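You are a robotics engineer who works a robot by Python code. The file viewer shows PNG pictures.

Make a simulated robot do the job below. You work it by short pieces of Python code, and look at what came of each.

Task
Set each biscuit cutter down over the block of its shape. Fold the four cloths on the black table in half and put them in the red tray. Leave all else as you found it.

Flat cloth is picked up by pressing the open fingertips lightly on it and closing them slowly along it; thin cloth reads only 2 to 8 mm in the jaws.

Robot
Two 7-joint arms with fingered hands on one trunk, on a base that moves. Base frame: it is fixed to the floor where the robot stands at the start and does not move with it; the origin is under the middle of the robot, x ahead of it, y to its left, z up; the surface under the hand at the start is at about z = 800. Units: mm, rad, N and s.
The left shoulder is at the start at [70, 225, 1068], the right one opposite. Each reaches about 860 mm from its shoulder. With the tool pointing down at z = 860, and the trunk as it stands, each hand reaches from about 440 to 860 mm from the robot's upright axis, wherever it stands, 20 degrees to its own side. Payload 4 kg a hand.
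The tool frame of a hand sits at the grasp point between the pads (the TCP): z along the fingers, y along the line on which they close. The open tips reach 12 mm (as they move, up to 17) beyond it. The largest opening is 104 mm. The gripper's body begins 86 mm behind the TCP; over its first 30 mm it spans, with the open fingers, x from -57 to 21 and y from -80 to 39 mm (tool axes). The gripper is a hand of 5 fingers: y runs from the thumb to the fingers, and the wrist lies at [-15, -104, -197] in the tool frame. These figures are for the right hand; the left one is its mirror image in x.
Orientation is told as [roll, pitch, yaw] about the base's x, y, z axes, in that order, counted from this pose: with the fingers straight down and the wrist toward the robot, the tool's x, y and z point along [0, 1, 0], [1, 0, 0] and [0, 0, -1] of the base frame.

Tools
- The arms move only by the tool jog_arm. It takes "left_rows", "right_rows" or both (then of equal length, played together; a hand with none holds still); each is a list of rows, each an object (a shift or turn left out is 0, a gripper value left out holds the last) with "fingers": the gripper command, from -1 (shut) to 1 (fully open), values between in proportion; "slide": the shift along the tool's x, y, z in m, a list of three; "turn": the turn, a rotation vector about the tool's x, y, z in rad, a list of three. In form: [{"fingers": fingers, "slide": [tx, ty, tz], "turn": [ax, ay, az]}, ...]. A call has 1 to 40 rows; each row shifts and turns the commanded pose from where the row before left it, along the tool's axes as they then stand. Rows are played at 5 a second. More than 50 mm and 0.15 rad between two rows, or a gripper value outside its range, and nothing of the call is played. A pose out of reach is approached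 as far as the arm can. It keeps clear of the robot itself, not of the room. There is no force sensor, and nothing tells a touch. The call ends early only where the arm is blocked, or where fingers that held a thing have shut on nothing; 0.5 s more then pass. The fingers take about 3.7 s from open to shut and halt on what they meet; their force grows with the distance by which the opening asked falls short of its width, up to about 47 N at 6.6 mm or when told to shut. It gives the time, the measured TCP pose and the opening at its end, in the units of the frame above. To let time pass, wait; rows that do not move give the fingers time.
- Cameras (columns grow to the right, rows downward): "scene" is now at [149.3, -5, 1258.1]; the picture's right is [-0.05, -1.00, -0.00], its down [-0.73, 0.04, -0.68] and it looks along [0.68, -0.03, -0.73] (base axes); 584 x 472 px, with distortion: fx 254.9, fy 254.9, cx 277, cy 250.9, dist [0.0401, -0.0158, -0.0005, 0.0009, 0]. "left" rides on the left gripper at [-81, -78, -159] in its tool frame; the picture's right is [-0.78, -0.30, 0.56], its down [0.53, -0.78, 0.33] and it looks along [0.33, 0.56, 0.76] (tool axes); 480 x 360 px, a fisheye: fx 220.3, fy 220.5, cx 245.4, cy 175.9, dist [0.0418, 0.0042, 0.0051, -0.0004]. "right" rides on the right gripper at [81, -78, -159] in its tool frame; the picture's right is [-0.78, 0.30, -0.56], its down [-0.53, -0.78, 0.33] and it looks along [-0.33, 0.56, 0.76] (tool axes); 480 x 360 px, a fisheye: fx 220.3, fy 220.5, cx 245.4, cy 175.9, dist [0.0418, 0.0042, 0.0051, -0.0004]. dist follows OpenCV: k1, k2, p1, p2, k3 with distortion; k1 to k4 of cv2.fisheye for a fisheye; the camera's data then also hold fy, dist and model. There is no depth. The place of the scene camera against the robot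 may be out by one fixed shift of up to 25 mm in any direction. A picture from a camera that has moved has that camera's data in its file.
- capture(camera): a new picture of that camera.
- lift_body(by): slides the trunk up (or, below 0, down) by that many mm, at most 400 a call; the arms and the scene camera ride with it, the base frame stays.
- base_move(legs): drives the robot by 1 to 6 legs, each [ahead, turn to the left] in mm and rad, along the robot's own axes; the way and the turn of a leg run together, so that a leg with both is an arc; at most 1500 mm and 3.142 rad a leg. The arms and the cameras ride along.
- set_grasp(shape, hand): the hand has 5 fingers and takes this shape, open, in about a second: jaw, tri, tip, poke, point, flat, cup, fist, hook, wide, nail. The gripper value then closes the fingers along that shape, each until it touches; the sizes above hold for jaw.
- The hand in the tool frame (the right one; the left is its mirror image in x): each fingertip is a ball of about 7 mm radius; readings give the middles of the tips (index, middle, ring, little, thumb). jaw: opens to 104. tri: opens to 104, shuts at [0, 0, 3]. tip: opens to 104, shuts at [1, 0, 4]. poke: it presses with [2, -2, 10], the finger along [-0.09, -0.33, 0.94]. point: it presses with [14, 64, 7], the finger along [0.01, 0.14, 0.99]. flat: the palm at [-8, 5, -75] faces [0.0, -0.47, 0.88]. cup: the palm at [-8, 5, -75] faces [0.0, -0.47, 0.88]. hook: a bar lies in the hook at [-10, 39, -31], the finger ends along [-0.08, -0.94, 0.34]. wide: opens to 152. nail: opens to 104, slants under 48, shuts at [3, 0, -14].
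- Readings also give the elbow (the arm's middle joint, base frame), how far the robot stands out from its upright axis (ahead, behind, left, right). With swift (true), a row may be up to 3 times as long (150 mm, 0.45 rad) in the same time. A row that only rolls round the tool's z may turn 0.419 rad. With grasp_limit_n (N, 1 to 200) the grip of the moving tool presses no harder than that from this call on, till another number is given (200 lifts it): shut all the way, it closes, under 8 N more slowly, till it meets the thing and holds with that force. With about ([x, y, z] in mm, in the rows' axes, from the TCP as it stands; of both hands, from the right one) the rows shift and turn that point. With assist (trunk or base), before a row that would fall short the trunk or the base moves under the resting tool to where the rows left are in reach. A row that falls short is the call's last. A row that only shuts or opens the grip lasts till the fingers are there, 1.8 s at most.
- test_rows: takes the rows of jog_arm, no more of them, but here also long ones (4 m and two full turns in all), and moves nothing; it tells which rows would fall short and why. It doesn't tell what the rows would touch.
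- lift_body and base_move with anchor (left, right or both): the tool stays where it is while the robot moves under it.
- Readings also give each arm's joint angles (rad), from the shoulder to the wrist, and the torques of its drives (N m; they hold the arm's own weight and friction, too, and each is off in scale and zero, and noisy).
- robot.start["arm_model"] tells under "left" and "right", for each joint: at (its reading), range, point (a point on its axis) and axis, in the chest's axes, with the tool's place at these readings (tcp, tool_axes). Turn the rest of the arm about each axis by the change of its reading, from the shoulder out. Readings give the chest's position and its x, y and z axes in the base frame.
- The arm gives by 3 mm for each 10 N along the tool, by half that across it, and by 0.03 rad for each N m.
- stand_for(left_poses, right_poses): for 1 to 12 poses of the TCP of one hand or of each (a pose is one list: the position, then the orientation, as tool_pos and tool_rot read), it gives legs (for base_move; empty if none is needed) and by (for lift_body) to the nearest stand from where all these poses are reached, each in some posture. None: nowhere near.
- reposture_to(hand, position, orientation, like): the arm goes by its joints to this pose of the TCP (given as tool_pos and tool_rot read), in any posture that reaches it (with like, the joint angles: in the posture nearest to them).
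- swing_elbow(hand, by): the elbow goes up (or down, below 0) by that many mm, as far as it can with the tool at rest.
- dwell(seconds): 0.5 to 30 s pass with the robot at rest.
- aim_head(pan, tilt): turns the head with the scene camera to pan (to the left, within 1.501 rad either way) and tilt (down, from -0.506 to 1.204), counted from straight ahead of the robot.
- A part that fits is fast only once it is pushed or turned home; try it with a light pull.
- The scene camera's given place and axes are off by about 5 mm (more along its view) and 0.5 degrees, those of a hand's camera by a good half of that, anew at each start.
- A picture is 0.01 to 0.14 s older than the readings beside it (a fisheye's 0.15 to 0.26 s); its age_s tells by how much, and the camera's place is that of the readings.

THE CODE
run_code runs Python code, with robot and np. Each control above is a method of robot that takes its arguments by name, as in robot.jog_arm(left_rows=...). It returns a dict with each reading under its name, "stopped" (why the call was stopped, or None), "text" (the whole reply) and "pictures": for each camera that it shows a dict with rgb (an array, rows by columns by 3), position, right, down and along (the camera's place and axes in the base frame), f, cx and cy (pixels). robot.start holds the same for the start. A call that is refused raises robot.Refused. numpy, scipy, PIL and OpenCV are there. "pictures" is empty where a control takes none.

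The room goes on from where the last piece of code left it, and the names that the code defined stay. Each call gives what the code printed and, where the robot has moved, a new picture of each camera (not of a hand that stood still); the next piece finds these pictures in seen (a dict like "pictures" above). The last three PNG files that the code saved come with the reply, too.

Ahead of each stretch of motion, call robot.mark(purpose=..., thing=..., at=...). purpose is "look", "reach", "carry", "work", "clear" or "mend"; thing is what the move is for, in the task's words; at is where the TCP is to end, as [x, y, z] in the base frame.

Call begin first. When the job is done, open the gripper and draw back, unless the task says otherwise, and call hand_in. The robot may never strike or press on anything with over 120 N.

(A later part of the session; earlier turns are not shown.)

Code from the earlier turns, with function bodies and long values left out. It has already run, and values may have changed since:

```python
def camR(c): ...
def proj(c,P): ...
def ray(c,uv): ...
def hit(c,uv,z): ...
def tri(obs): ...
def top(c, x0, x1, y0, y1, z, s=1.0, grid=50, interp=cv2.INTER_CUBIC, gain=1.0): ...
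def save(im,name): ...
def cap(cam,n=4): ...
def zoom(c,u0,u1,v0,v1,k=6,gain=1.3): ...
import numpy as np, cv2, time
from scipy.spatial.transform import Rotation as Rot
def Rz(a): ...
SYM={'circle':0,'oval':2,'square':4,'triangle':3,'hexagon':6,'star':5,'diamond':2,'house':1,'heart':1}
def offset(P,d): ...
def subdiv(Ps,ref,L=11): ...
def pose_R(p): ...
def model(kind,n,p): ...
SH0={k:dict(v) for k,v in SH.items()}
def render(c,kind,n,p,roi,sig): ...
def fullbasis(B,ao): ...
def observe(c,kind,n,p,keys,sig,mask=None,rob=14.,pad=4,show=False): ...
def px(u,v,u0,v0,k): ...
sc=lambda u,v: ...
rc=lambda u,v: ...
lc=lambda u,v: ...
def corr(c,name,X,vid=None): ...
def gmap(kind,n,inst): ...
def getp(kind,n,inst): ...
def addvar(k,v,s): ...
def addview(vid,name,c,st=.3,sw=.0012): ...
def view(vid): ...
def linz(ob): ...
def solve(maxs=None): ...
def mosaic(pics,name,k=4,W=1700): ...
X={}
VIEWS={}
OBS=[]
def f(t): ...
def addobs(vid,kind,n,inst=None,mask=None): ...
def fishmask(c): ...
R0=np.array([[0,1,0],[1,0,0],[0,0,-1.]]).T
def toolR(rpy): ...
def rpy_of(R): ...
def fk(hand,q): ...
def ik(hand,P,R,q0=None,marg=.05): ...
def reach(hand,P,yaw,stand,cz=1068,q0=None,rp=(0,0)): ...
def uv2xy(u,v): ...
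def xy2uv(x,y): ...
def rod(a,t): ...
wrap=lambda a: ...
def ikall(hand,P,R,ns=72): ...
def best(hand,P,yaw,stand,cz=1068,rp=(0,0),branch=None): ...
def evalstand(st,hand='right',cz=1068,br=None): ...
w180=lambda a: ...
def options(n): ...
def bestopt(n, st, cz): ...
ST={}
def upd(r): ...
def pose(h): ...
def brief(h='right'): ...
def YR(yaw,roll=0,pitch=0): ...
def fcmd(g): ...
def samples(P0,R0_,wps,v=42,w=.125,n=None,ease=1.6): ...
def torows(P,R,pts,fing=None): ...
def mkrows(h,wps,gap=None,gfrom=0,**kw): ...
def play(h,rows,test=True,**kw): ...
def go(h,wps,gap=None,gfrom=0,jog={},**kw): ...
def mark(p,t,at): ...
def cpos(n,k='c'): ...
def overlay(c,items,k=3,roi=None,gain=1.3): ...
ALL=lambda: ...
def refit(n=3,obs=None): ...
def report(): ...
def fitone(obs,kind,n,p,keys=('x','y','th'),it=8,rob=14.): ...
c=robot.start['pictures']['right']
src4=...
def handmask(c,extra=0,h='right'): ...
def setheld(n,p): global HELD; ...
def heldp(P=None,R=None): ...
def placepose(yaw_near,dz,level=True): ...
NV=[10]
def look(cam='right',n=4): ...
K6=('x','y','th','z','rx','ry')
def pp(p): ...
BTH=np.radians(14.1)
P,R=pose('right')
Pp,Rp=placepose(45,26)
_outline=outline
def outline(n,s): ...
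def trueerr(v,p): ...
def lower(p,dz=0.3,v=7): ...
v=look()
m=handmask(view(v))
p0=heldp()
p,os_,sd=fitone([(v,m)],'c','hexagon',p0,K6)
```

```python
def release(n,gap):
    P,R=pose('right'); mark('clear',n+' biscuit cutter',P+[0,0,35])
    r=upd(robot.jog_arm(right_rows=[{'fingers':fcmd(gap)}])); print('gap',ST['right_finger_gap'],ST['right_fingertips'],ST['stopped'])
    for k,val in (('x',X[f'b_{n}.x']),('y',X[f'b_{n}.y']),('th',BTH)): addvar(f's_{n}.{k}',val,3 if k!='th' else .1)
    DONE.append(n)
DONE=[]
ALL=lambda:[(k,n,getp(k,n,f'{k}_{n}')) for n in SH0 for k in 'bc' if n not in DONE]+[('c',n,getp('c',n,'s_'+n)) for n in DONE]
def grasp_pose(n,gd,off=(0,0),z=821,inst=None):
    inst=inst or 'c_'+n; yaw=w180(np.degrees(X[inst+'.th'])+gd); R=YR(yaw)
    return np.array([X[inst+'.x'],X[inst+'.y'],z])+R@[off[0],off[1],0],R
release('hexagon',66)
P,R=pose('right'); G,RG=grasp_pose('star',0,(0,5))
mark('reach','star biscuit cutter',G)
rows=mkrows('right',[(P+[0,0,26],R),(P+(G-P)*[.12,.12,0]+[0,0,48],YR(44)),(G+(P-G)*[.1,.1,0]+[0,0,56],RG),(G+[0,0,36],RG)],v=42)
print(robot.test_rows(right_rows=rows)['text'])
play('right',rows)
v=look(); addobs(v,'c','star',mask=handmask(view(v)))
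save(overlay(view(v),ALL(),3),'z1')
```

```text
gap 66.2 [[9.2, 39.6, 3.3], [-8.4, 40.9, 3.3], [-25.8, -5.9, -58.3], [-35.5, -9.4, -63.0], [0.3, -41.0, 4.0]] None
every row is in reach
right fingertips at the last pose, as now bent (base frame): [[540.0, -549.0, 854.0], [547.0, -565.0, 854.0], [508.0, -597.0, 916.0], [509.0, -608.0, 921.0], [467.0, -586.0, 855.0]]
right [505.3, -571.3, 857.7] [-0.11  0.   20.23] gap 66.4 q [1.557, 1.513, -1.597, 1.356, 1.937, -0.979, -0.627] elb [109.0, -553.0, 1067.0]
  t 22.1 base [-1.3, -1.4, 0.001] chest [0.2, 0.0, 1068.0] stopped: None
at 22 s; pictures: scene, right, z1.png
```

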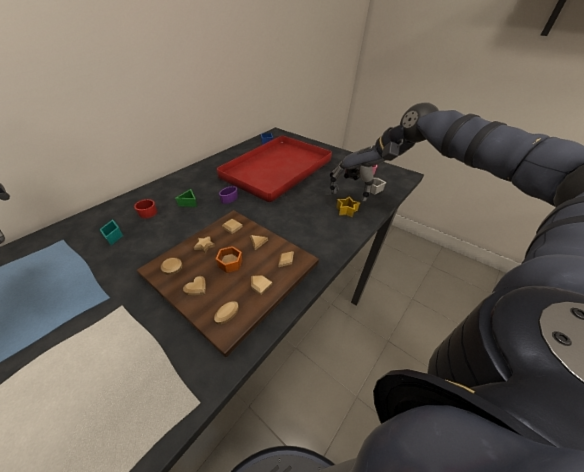

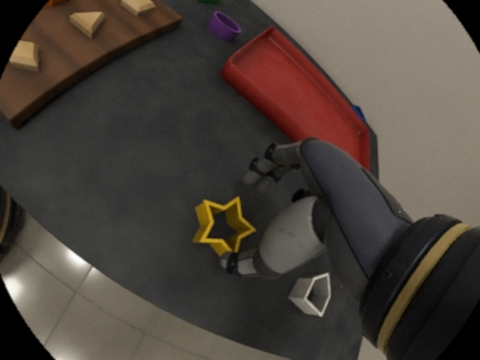

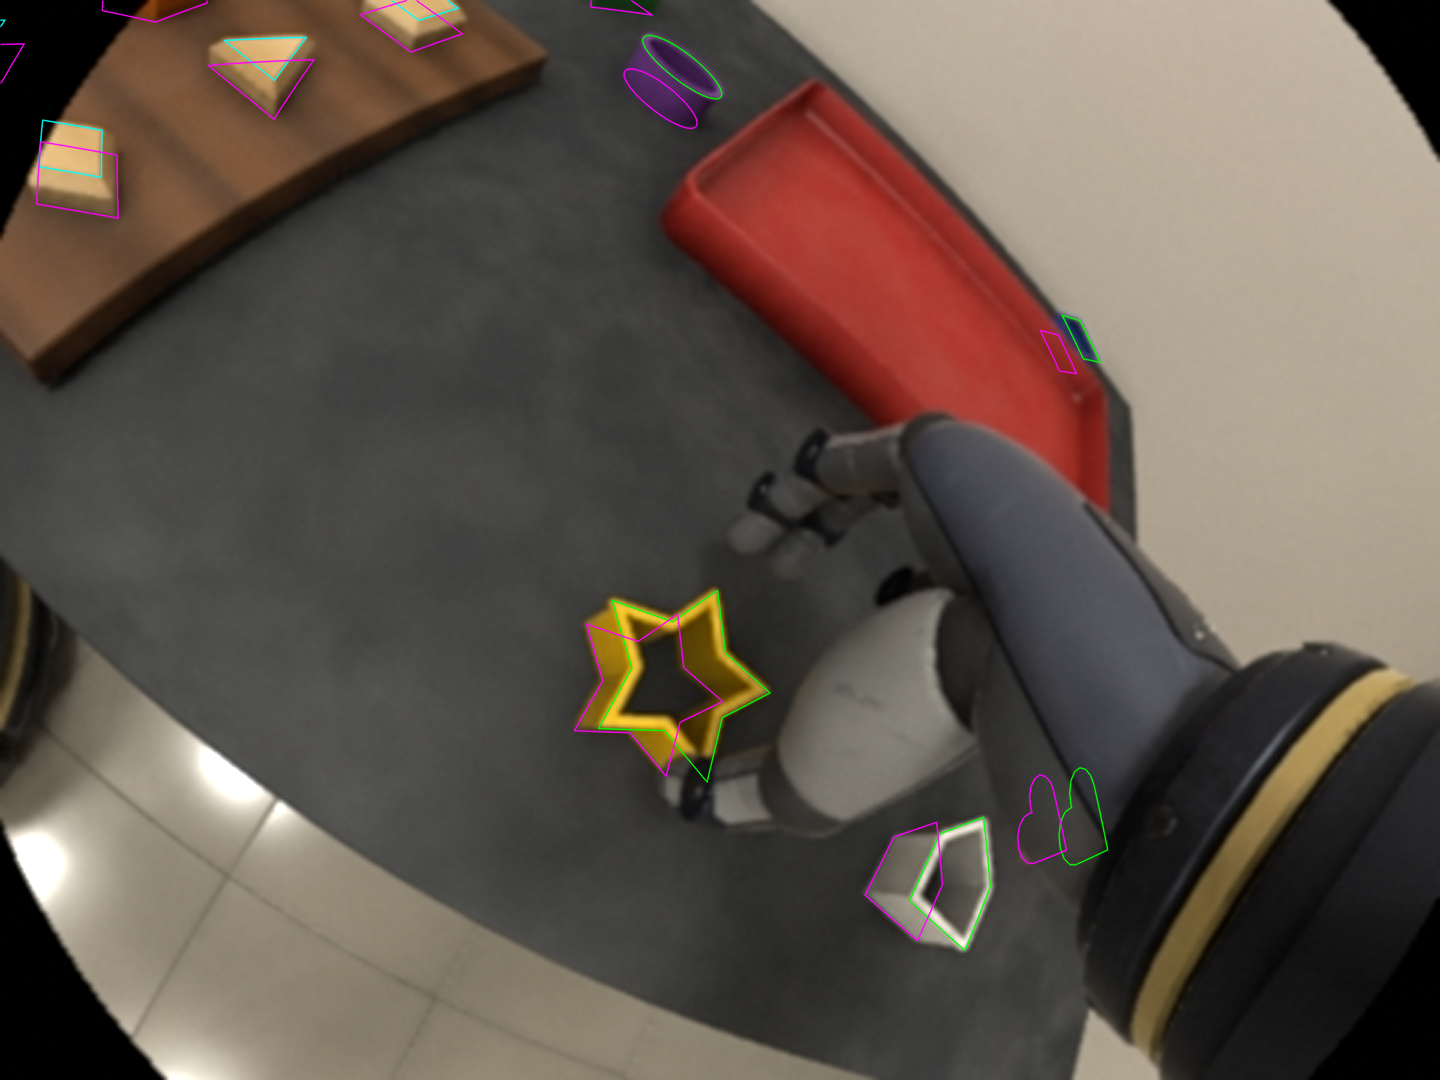

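```python
addobs(v,'c','house'); addobs(v,'c','oval'); addobs(v,'b','triangle')
refit(3,[o for o in OBS if o['id'][0]==v]); print(cpos('star'),np.degrees(X['c_star.th']))
def pick(n,gd,off=(0,0),z=821,inst=None,force=8):
    inst=inst or 'c_'+n; G,RG=grasp_pose(n,gd,off,z,inst); mark('reach',n+' biscuit cutter',G)
    if go('right',[(G,RG)],v=12) is None: return
    v=look(); p0=getp('c',n,inst); p,os_,sd=fitone([(v,handmask(view(v)))],'c',n,p0,it=4); print('before closing',pp(p),os_[0]['rms'])
    if np.hypot(p['x']-p0['x'],p['y']-p0['y'])>3 or os_[0]['rms']>12:
        save(overlay(view(v),[('c',n,p0)],7,(160,340,130,300)),'z1'); print('NOT closing'); return
    r=upd(robot.jog_arm(right_rows=[{'fingers':-1}],grasp_limit_n=force)); brief(); print(ST['right_fingertips'])
    v=look(); m=handmask(view(v)); p,os_,sd=fitone([(v,m)],'c',n,p,it=10); print('flat',pp(p),os_[0]['rms'])
    p6,os6,sd=fitone([(v,m)],'c',n,p,K6,it=6); print('free',pp(p6),os6[0]['rms'])
    setheld(n,p); HELD['v']=v; HELD['p6']=p6
    save(overlay(view(v),[('c',n,p)],6,(160,340,130,300)),'z1'); mosaic([os_[0]['pic'],os6[0]['pic']],'z2',3)
pick('star',0,(0,6))
```

```text
[ 502.22314863 -572.51770213] 20.441494877294303
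right [508.3, -570.5, 820.3] [-0.11  0.   20.23] gap 66.4 q [1.478, 1.494, -1.628, 1.339, 1.988, -0.878, -0.677] elb [115.0, -552.0, 1063.0]
  t 23.5 base [-1.3, -1.4, 0.001] chest [0.1, -0.2, 1068.0] stopped: None
before closing x=501.75 y=-572.79 th=20.71 z=801.83 rx=0.00 ry=0.00 5.459962033527574
right [508.2, -570.7, 820.4] [-0.17  0.   20.23] gap 34.3 q [1.478, 1.494, -1.628, 1.339, 1.986, -0.878, -0.677] elb [115.0, -552.0, 1063.0]
  t 25.4 base [-1.3, -1.4, 0.001] chest [0.2, -0.2, 1068.0] stopped: None
[[8.4, 23.3, 4.2], [-8.8, 21.7, 3.6], [-25.3, -7.2, -59.9], [-36.6, -8.4, -65.6], [0.1, -27.5, 3.1]]
flat x=506.93 y=-572.04 th=20.27 z=801.83 rx=0.00 ry=0.00 5.574116722390253
free x=507.23 y=-572.46 th=20.13 z=801.27 rx=-0.54 ry=0.29 5.458110180324249
in hand t [-0.76 -1.65 18.57] rot [ 0.17 -0.    0.04]
at 25 s; pictures: scene, right, z1.png, z2.png
```

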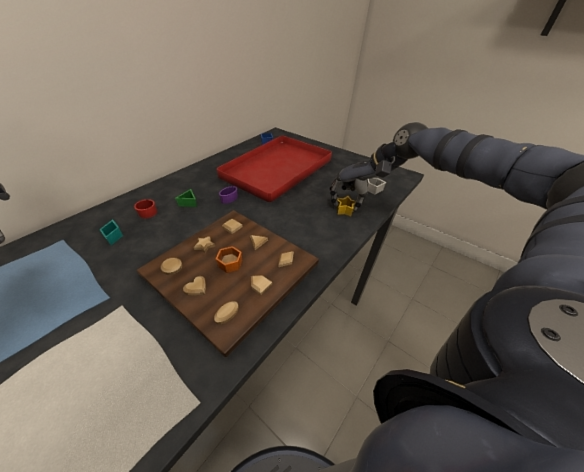

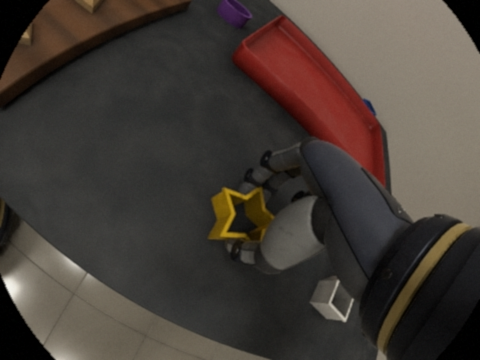

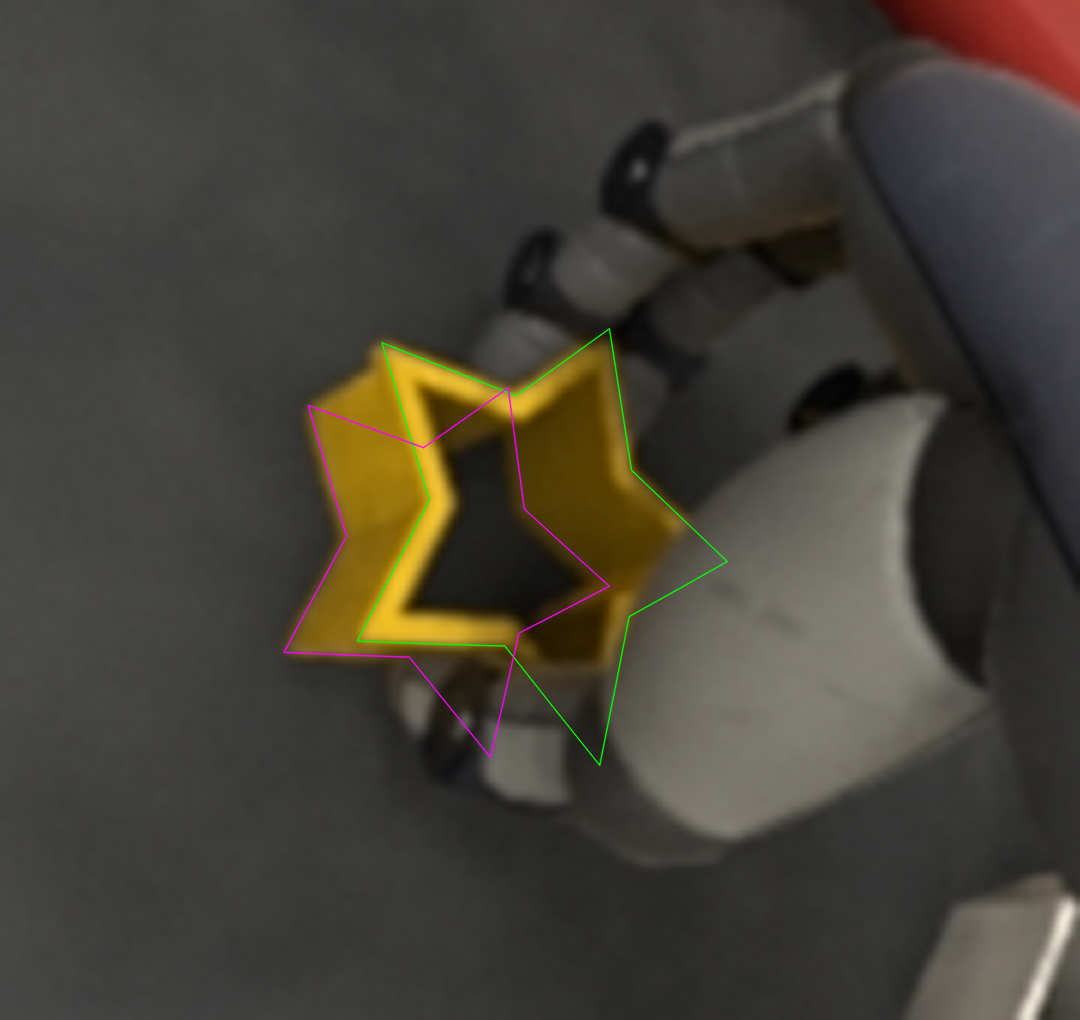

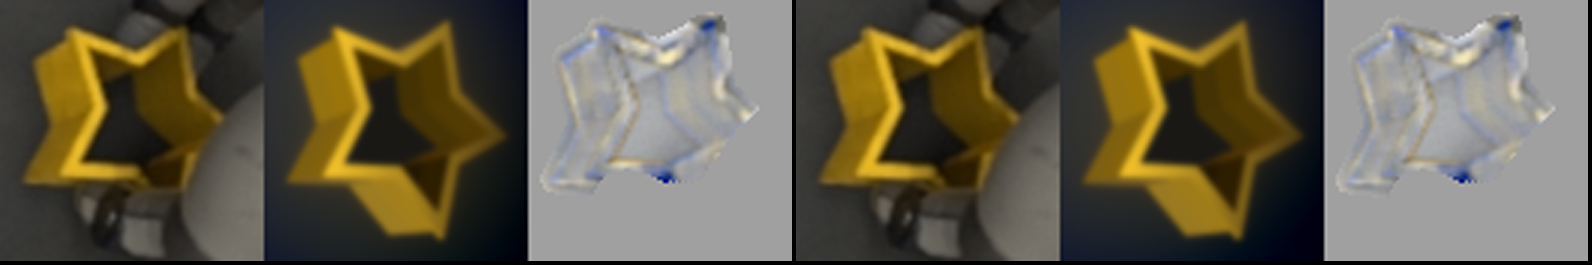

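```python
def blocks_visible(v,m=None):
    c=view(v); out=[]
    for n in SH0:
        if n in DONE or (HELD and n==HELD['n']): continue
        W,_,_=model('b',n,getp('b',n,'b_'+n)); U=proj(c,W).reshape(-1,2)
        if U.min()<6 or U[:,0].max()>474 or U[:,1].max()>354 or np.hypot(*(U-[245,176]).T).max()>245: continue
        if cv2.pointPolygonTest(HANDPOLY,tuple(map(float,U.mean(0))),True)>-(np.ptp(U,axis=0).max()/2+3): continue
        if any(np.linalg.norm(proj(c,np.array([*cpos(d,'b'),840]))-U.mean(0))<np.ptp(U,axis=0).max()*1.15 for d in DONE): continue
        out.append(n)
    return out
HANDPOLY=np.array([[205,205],[235,170],[265,145],[315,138],[480,215],[480,360],[360,360],[325,270],[270,280],[215,275]],np.float32)
def carry(yaw,up=58,via=None,dz=26):
    n=HELD['n']; P,R=pose('right'); Pp,Rp=placepose(yaw,dz); print('to',np.round(Pp,1),np.round(np.degrees(rpy_of(Rp)),1))
    mark('carry',n+' biscuit cutter',Pp-[0,0,dz]); d=(Pp-P)*[1,1,0]; L=np.linalg.norm(d); e=d/L
    Rm=lambda t:Rot.from_rotvec(Rot.from_matrix(Rp@R.T).as_rotvec()*t).as_matrix()@R
    wps=[(P+[0,0,30],R),(P+e*35+[0,0,up],Rm(.1))]+(via or [])+[((Pp-e*28)*[1,1,0]+[0,0,P[2]+up],Rm(.95)),(Pp,Rp)]
    if go('right',wps,v=40) is None: return
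    return check_hover()
def check_hover():
    n=HELD['n']; v=look(); m=handmask(view(v)); vis=blocks_visible(v); obs=[addobs(v,'b',b) for b in vis]
    if obs: refit(3,obs)
    print(vis,[round(o['rms'],1) for o in obs],'view shift',np.round([X[f'{v}.t{i}'] for i in range(3)]+[X[f'{v}.w{i}']*1000 for i in range(3)],2))
    p0=heldp(); p,os_,sd=fitone([(v,m)],'c',n,p0,('x','y','th')); p6,os6,sd=fitone([(v,m)],'c',n,p,K6)
    print('pred',pp(p0)); print('fit ',pp(p),os_[0]['rms']); print('fit6',pp(p6),os6[0]['rms']); print('block',cpos(n,'b'))
    save(overlay(view(v),[('c',n,p0)]+[a for a in ALL() if a[1]!=n or a[0]=='b'],5,(120,360,100,320)),'z1'); mosaic([os_[0]['pic']],'z2',4)
    return p
p=carry(14)
```

```text
to [ 588.4 -167.3  864.9] [-0.2  0.  14.1]
right [586.5, -167.0, 866.6] [ 0.    0.17 14.32] gap 33.7 q [1.583, 0.838, -1.599, 1.838, 1.098, -1.101, 0.871] elb [306.0, -457.0, 1070.0]
  t 28.6 base [-1.3, -1.4, 0.001] chest [0.0, -0.2, 1068.0] stopped: None
['circle', 'triangle', 'heart'] [np.float64(3.1), np.float64(3.1), np.float64(4.9)] view shift [ 0.02  0.18  0.04 -0.06  0.04  2.19]
pred x=585.04 y=-168.16 th=14.37 z=848.03 rx=0.12 ry=0.21
fit  x=584.44 y=-167.72 th=14.54 z=848.03 rx=0.12 ry=0.21 6.575426079623731
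fit6 x=583.62 y=-168.00 th=13.91 z=847.52 rx=-0.31 ry=2.55 6.428143578591917
block [ 586.80179105 -168.63723937]
at 29 s; pictures: scene, right, z1.png, z2.png
```

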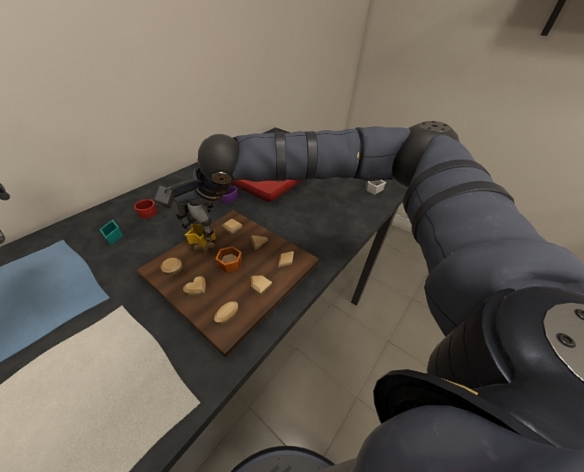

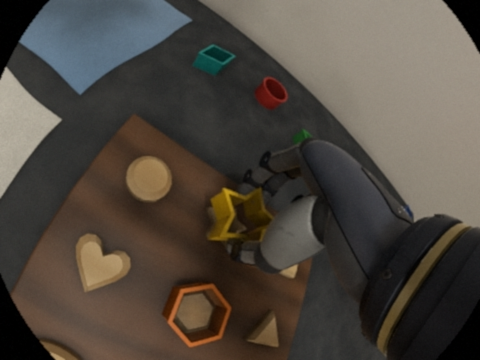

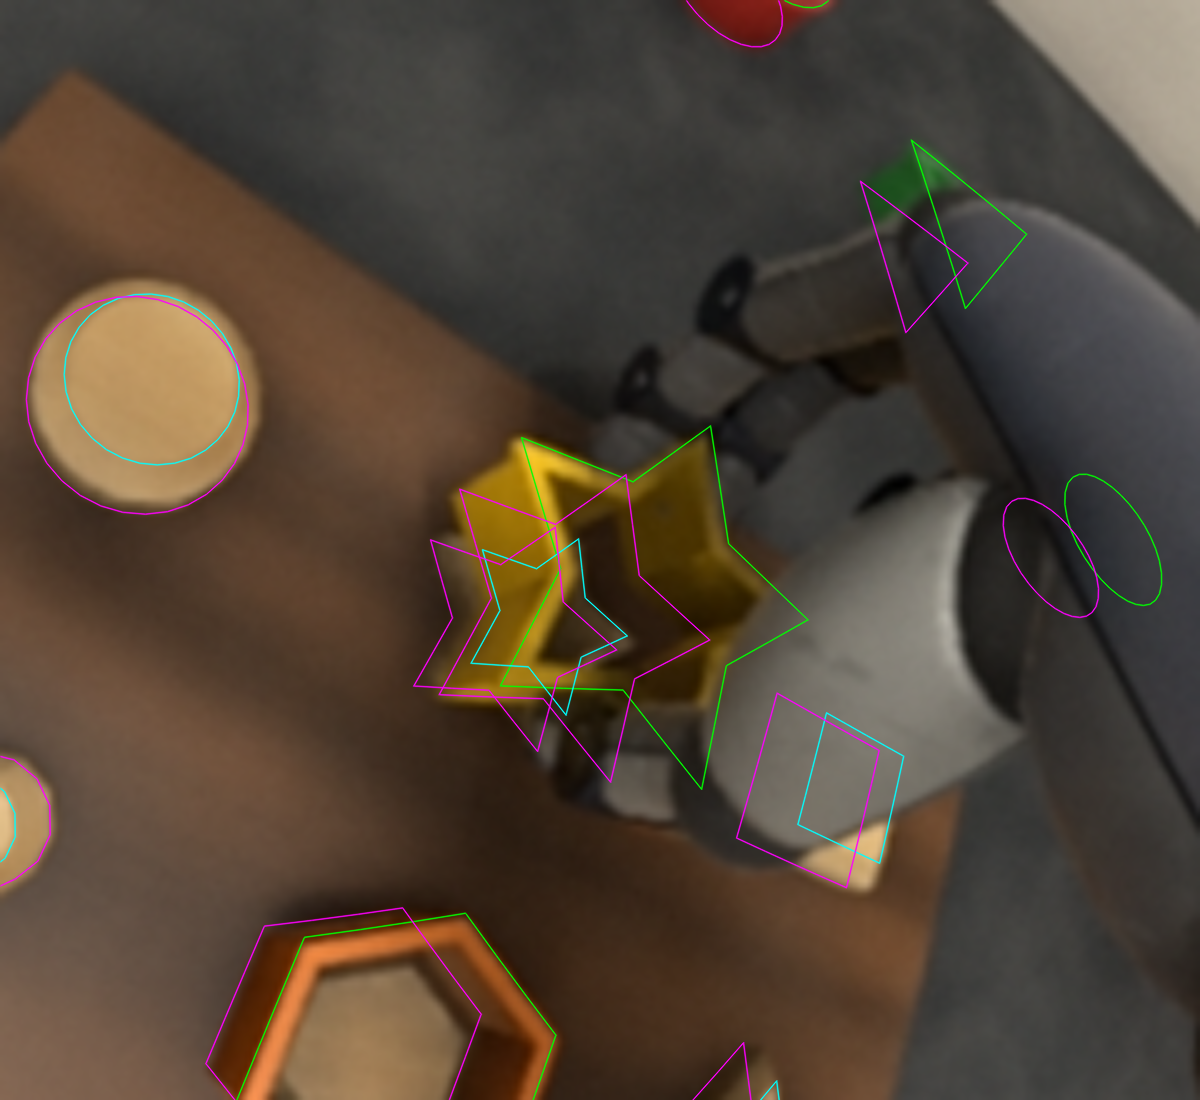

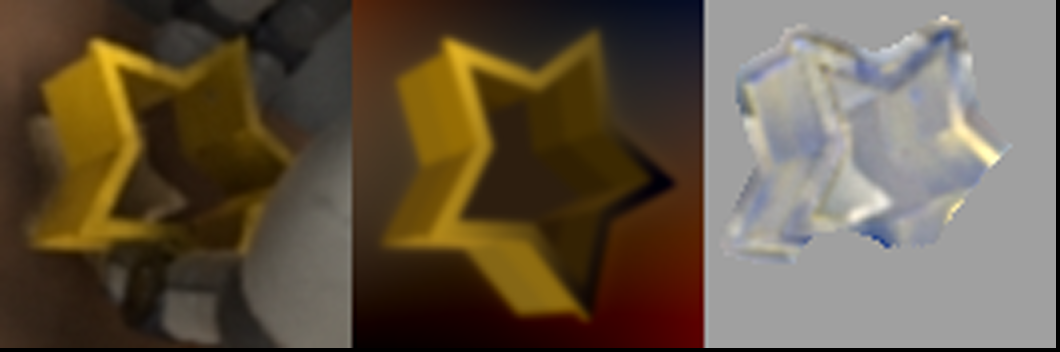

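```python
def seatcheck():
    n=HELD['n']; v=look(); m=handmask(view(v)); p0=heldp(); print('pred',pp(p0))
    p,os_,sd=fitone([(v,m)],'c',n,p0,('x','y','th')); print('fit ',pp(p),os_[0]['rms'],'block',cpos(n,'b'))
    save(overlay(view(v),[('c',n,p0),('b',n,getp('b',n,'b_'+n))],6,(160,340,130,300),gain=1.6),'z1')
    return v
lower(p); v=seatcheck()
```

```text
shift [  2.36  -0.92 -27.33] turn -0.44
right [588.9, -167.5, 840.4] [-0.23  0.   13.81] gap 33.9 q [1.531, 0.833, -1.613, 1.829, 1.031, -1.066, 0.902] elb [307.0, -456.0, 1058.0]
  t 30.1 base [-1.3, -1.4, 0.001] chest [0.0, 0.0, 1068.0] stopped: None
pred x=587.50 y=-168.70 th=13.85 z=821.83 rx=-0.06 ry=-0.01
fit  x=586.85 y=-168.87 th=14.08 z=821.83 rx=-0.06 ry=-0.01 6.993232467732364 block [ 586.80179105 -168.63723937]
at 30 s; pictures: scene, right, z1.png
```

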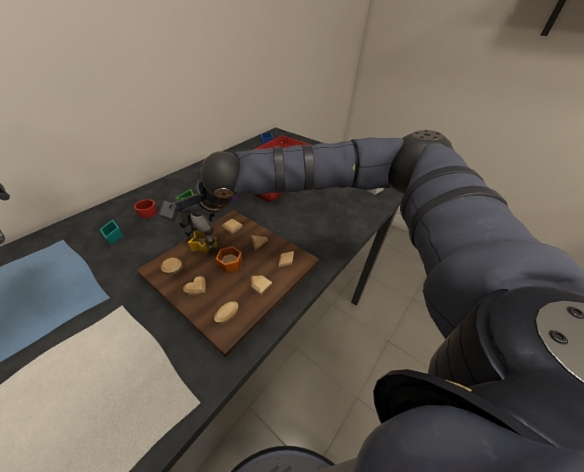

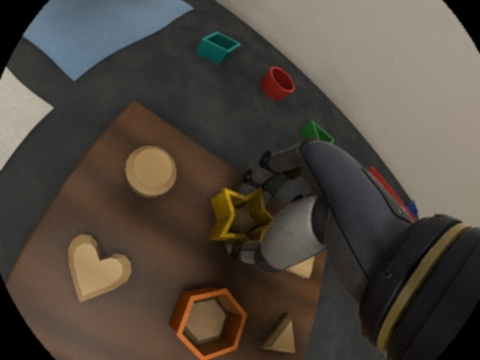

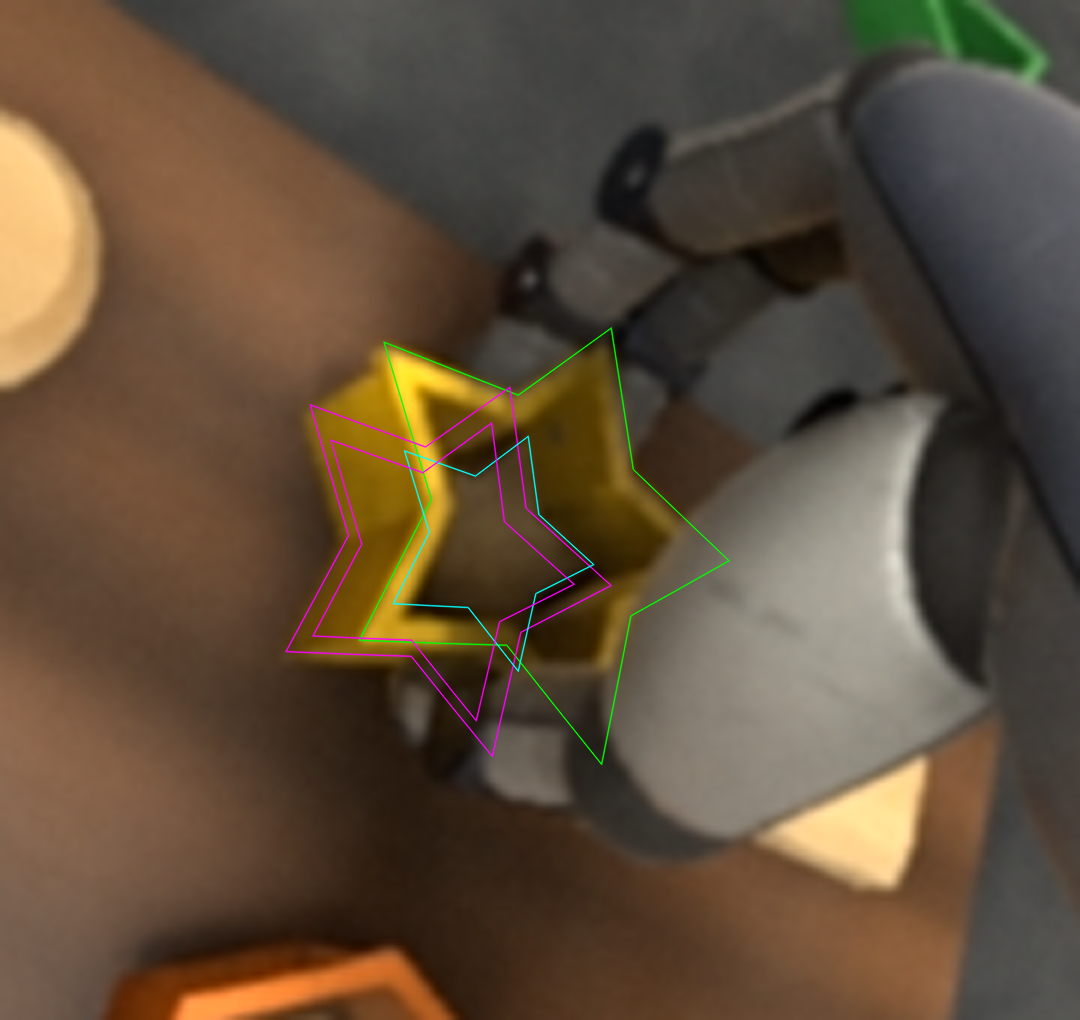

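```python
release('star',68)
def mm(kind,n,yaw,st,cz=1068):
    z=821 if kind=='c' else 840
    v=[best('right',[*cpos(n,kind),zz],yaw,st,cz,branch=-1) for zz in (z,z+45)]
    return '%5.2f/%3.0f'%(min(a[0] for a in v),max(a[2] for a in v))
for cz in (1068,1140):
  for h in (0,10,15,20,25,30,35,40,45):
    st=(0,0,h)
    print(cz,h,'tri',mm('c','triangle',-40,st,cz),mm('b','triangle',14,st,cz),'| circ',mm('c','circle',20,st,cz),mm('b','circle',45,st,cz),'| dia',mm('c','diamond',34,st,cz),mm('b','diamond',-18,st,cz),'|',mm('c','diamond',98,st,cz),mm('b','diamond',46,st,cz))
```

```text
gap 67.8 [[8.3, 41.0, 4.1], [-8.1, 40.9, 3.2], [-25.6, -6.5, -57.7], [-35.8, -8.8, -63.4], [-0.3, -42.1, 3.7]] None
1068 0 tri -1.00/650  0.46/367 | circ -1.00/672  0.74/437 | dia -1.00/647  0.10/269 | -1.00/746  0.37/344
1068 10 tri  0.70/611  0.34/335 | circ  0.42/633  0.58/398 | dia  0.72/607 -0.01/236 | -1.00/706  0.28/320
1068 15 tri  0.72/593  0.29/322 | circ  0.68/614  0.51/379 | dia  0.90/587 -0.05/223 | -1.00/687  0.25/311
1068 20 tri  0.68/575  0.25/311 | circ  0.84/596  0.44/361 | dia  1.03/568 -0.09/213 | -1.00/669  0.23/305
1068 25 tri  0.65/559  0.23/303 | circ  0.97/580  0.38/345 | dia  1.05/550 -1.00/206 | -1.00/652  0.22/303
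1068 30 tri  0.63/544  0.21/298 | circ  1.03/565  0.32/331 | dia  1.01/533 -1.00/202 |  0.36/636  0.17/303
1068 35 tri  0.61/531  0.20/296 | circ  1.02/552  0.28/318 | dia  1.04/518 -1.00/202 |  0.59/621  0.14/307
1068 40 tri  0.60/520  0.20/297 | circ  1.04/540  0.24/308 | dia  1.01/504 -1.00/206 |  0.63/608  0.17/313
1068 45 tri  0.67/511  0.22/301 | circ  1.02/531  0.22/300 | dia  0.98/492 -0.08/214 |  0.64/598  0.12/323
1140 0 tri -1.00/660  0.48/380 | circ -1.00/681  0.76/448 | dia -1.00/657  0.12/286 | -1.00/754  0.39/358
1140 10 tri  0.59/621  0.36/349 | circ -1.00/642  0.60/410 | dia  0.64/617  0.02/256 | -1.00/715  0.30/335
1140 15 tri  0.78/603  0.31/337 | circ  0.56/624  0.52/392 | dia  0.83/598 -0.03/244 | -1.00/696  0.27/326
1140 20 tri  0.78/586  0.27/326 | circ  0.75/607  0.46/374 | dia  0.98/579 -0.06/234 | -1.00/678  0.25/321
1140 25 tri  0.75/570  0.24/319 | circ  0.89/590  0.39/359 | dia  1.10/561 -0.08/228 | -1.00/661  0.24/318
1140 30 tri  0.73/556  0.23/314 | circ  1.00/576  0.34/345 | dia  1.13/545 -1.00/224 | -1.00/645  0.24/319
1140 35 tri  0.75/543  0.22/312 | circ  1.09/563  0.30/333 | dia  1.14/530 -1.00/225 |  0.45/631  0.26/322
1140 40 tri  0.74/532  0.22/313 | circ  1.16/552  0.26/323 | dia  1.07/516 -0.08/228 |  0.63/618  0.28/328
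1140 45 tri  0.70/523  0.24/317 | circ  1.14/542  0.23/316 | dia  1.01/504 -0.06/235 |  0.69/608  0.31/337
at 32 s; pictures: scene, right
```

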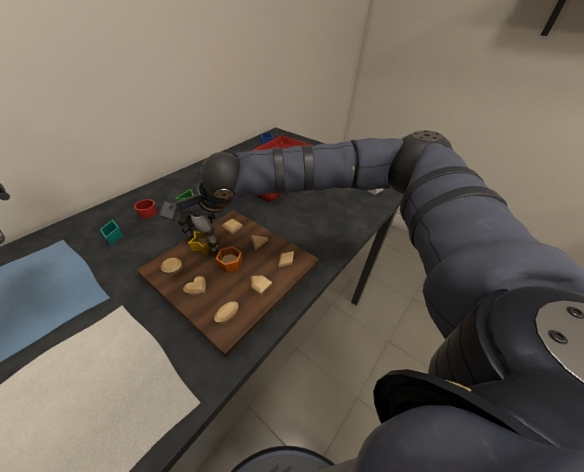

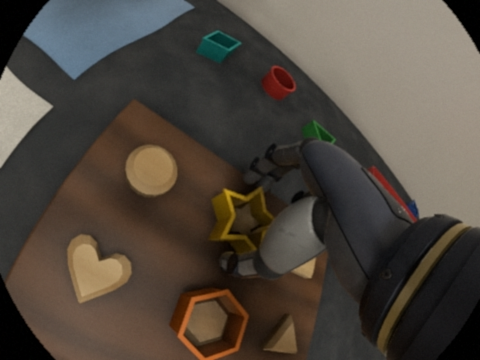

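```python
def pretest(h,wps,stand,dz=0):
    # what the rows would do if the base stood at stand: map the targets to the present stand
    bx,by,bh=ST['robot x, y, heading']; cp=np.array(ST['chest position']); x,y,hd=stand; Rr=Rz(bh-np.radians(hd)); P,R=pose(h)
    pts=[(Rr@(np.array(p,float)-[x,y,dz])+[cp[0],cp[1],0],Rr@r) for p,r in wps]
    print(robot.test_rows(**{h+'_rows':torows(P,R,pts)})['text'].split('\n')[0:3])
W=lambda k,n,z,y:([*cpos(n,k),z],YR(y))
pretest('right',[W('c','diamond',870,98),W('c','diamond',821,98),W('c','diamond',880,98),W('b','diamond',880,46),W('b','diamond',839,46),W('b','diamond',880,46),W('c','triangle',870,-40),W('c','triangle',821,-40),W('b','triangle',880,14),W('b','triangle',839,14),W('c','circle',821,30),W('b','circle',839,59)],(0,0,38))
P,R=pose('right')
go('right',[(P+[0,0,45],R)],v=22)
```

```text
['every row is in reach', 'right fingertips at the last pose, as now bent (base frame): [[432.0, -390.0, 835.0], [438.0, -406.0, 835.0], [399.0, -438.0, 896.0], [401.0, -449.0, 901.0], [357.0, -428.0, 835.0]]']
right [589.0, -167.8, 883.9] [-0.17  0.   13.69] gap 67.8 q [1.606, 0.834, -1.581, 1.833, 1.119, -1.129, 0.866] elb [306.0, -456.0, 1078.0]
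  t 32.8 base [-1.3, -1.4, 0.001] chest [0.2, -0.0, 1070.5] stopped: None
at 33 s; pictures: scene, right
```

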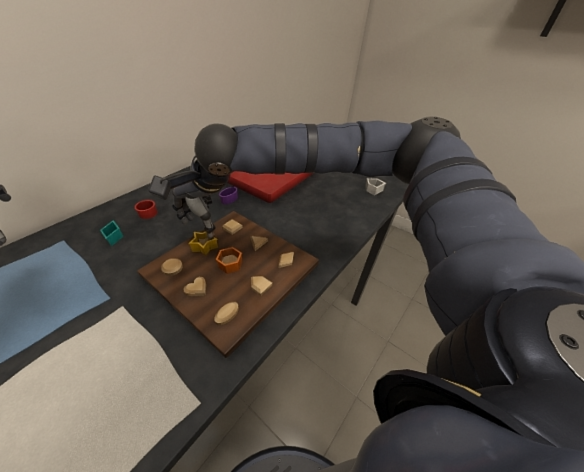

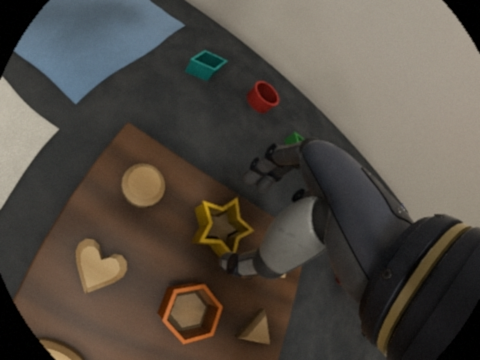

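```python
v=look()
for n in ('circle','heart'): addobs(v,'b',n)
for n in ('diamond','circle'): addobs(v,'c',n)
refit(2,[o for o in OBS if o['id'][0]==v])
for n in DONE:
    p,os_,sd=fitone([(v,handmask(view(v)))],'c',n,getp('c',n,'s_'+n),('z',)); print(n,pp(p))
mark('reach','diamond biscuit cutter',[*cpos('diamond'),821])
r=upd(robot.base_move(legs=[[0,float(np.radians(38))]])); brief('both')
v=look(); vs=look('scene'); vl=look('left')
save(overlay(view(v),ALL(),3),'z1'); save(overlay(view(vs),ALL(),3),'z2'); save(top(view(vl),0,1000,-100,900,802,1.2,gain=1.2),'z3')
```

```text
hexagon x=499.75 y=-190.57 th=14.10 z=823.82 rx=0.00 ry=0.00
star x=586.80 y=-168.64 th=14.10 z=821.11 rx=0.00 ry=0.00
left [413.8, 448.7, 1021.6] [ 0.    0.   37.99] gap 103.6 q [1.576, 0.482, -1.114, 1.641, 1.018, -1.714, 0.986] elb [69.0, 514.0, 1081.0]
right [567.5, 229.8, 883.4] [-0.23  0.23 51.8 ] gap 67.8 q [1.604, 0.834, -1.58, 1.833, 1.119, -1.131, 0.864] elb [522.0, -171.0, 1078.0]
  t 35.1 base [1.1, -0.8, 0.662] chest [0.6, -0.4, 1070.5] stopped: None
at 35 s; pictures: scene, right, left, z1.png, z2.png, z3.png
```

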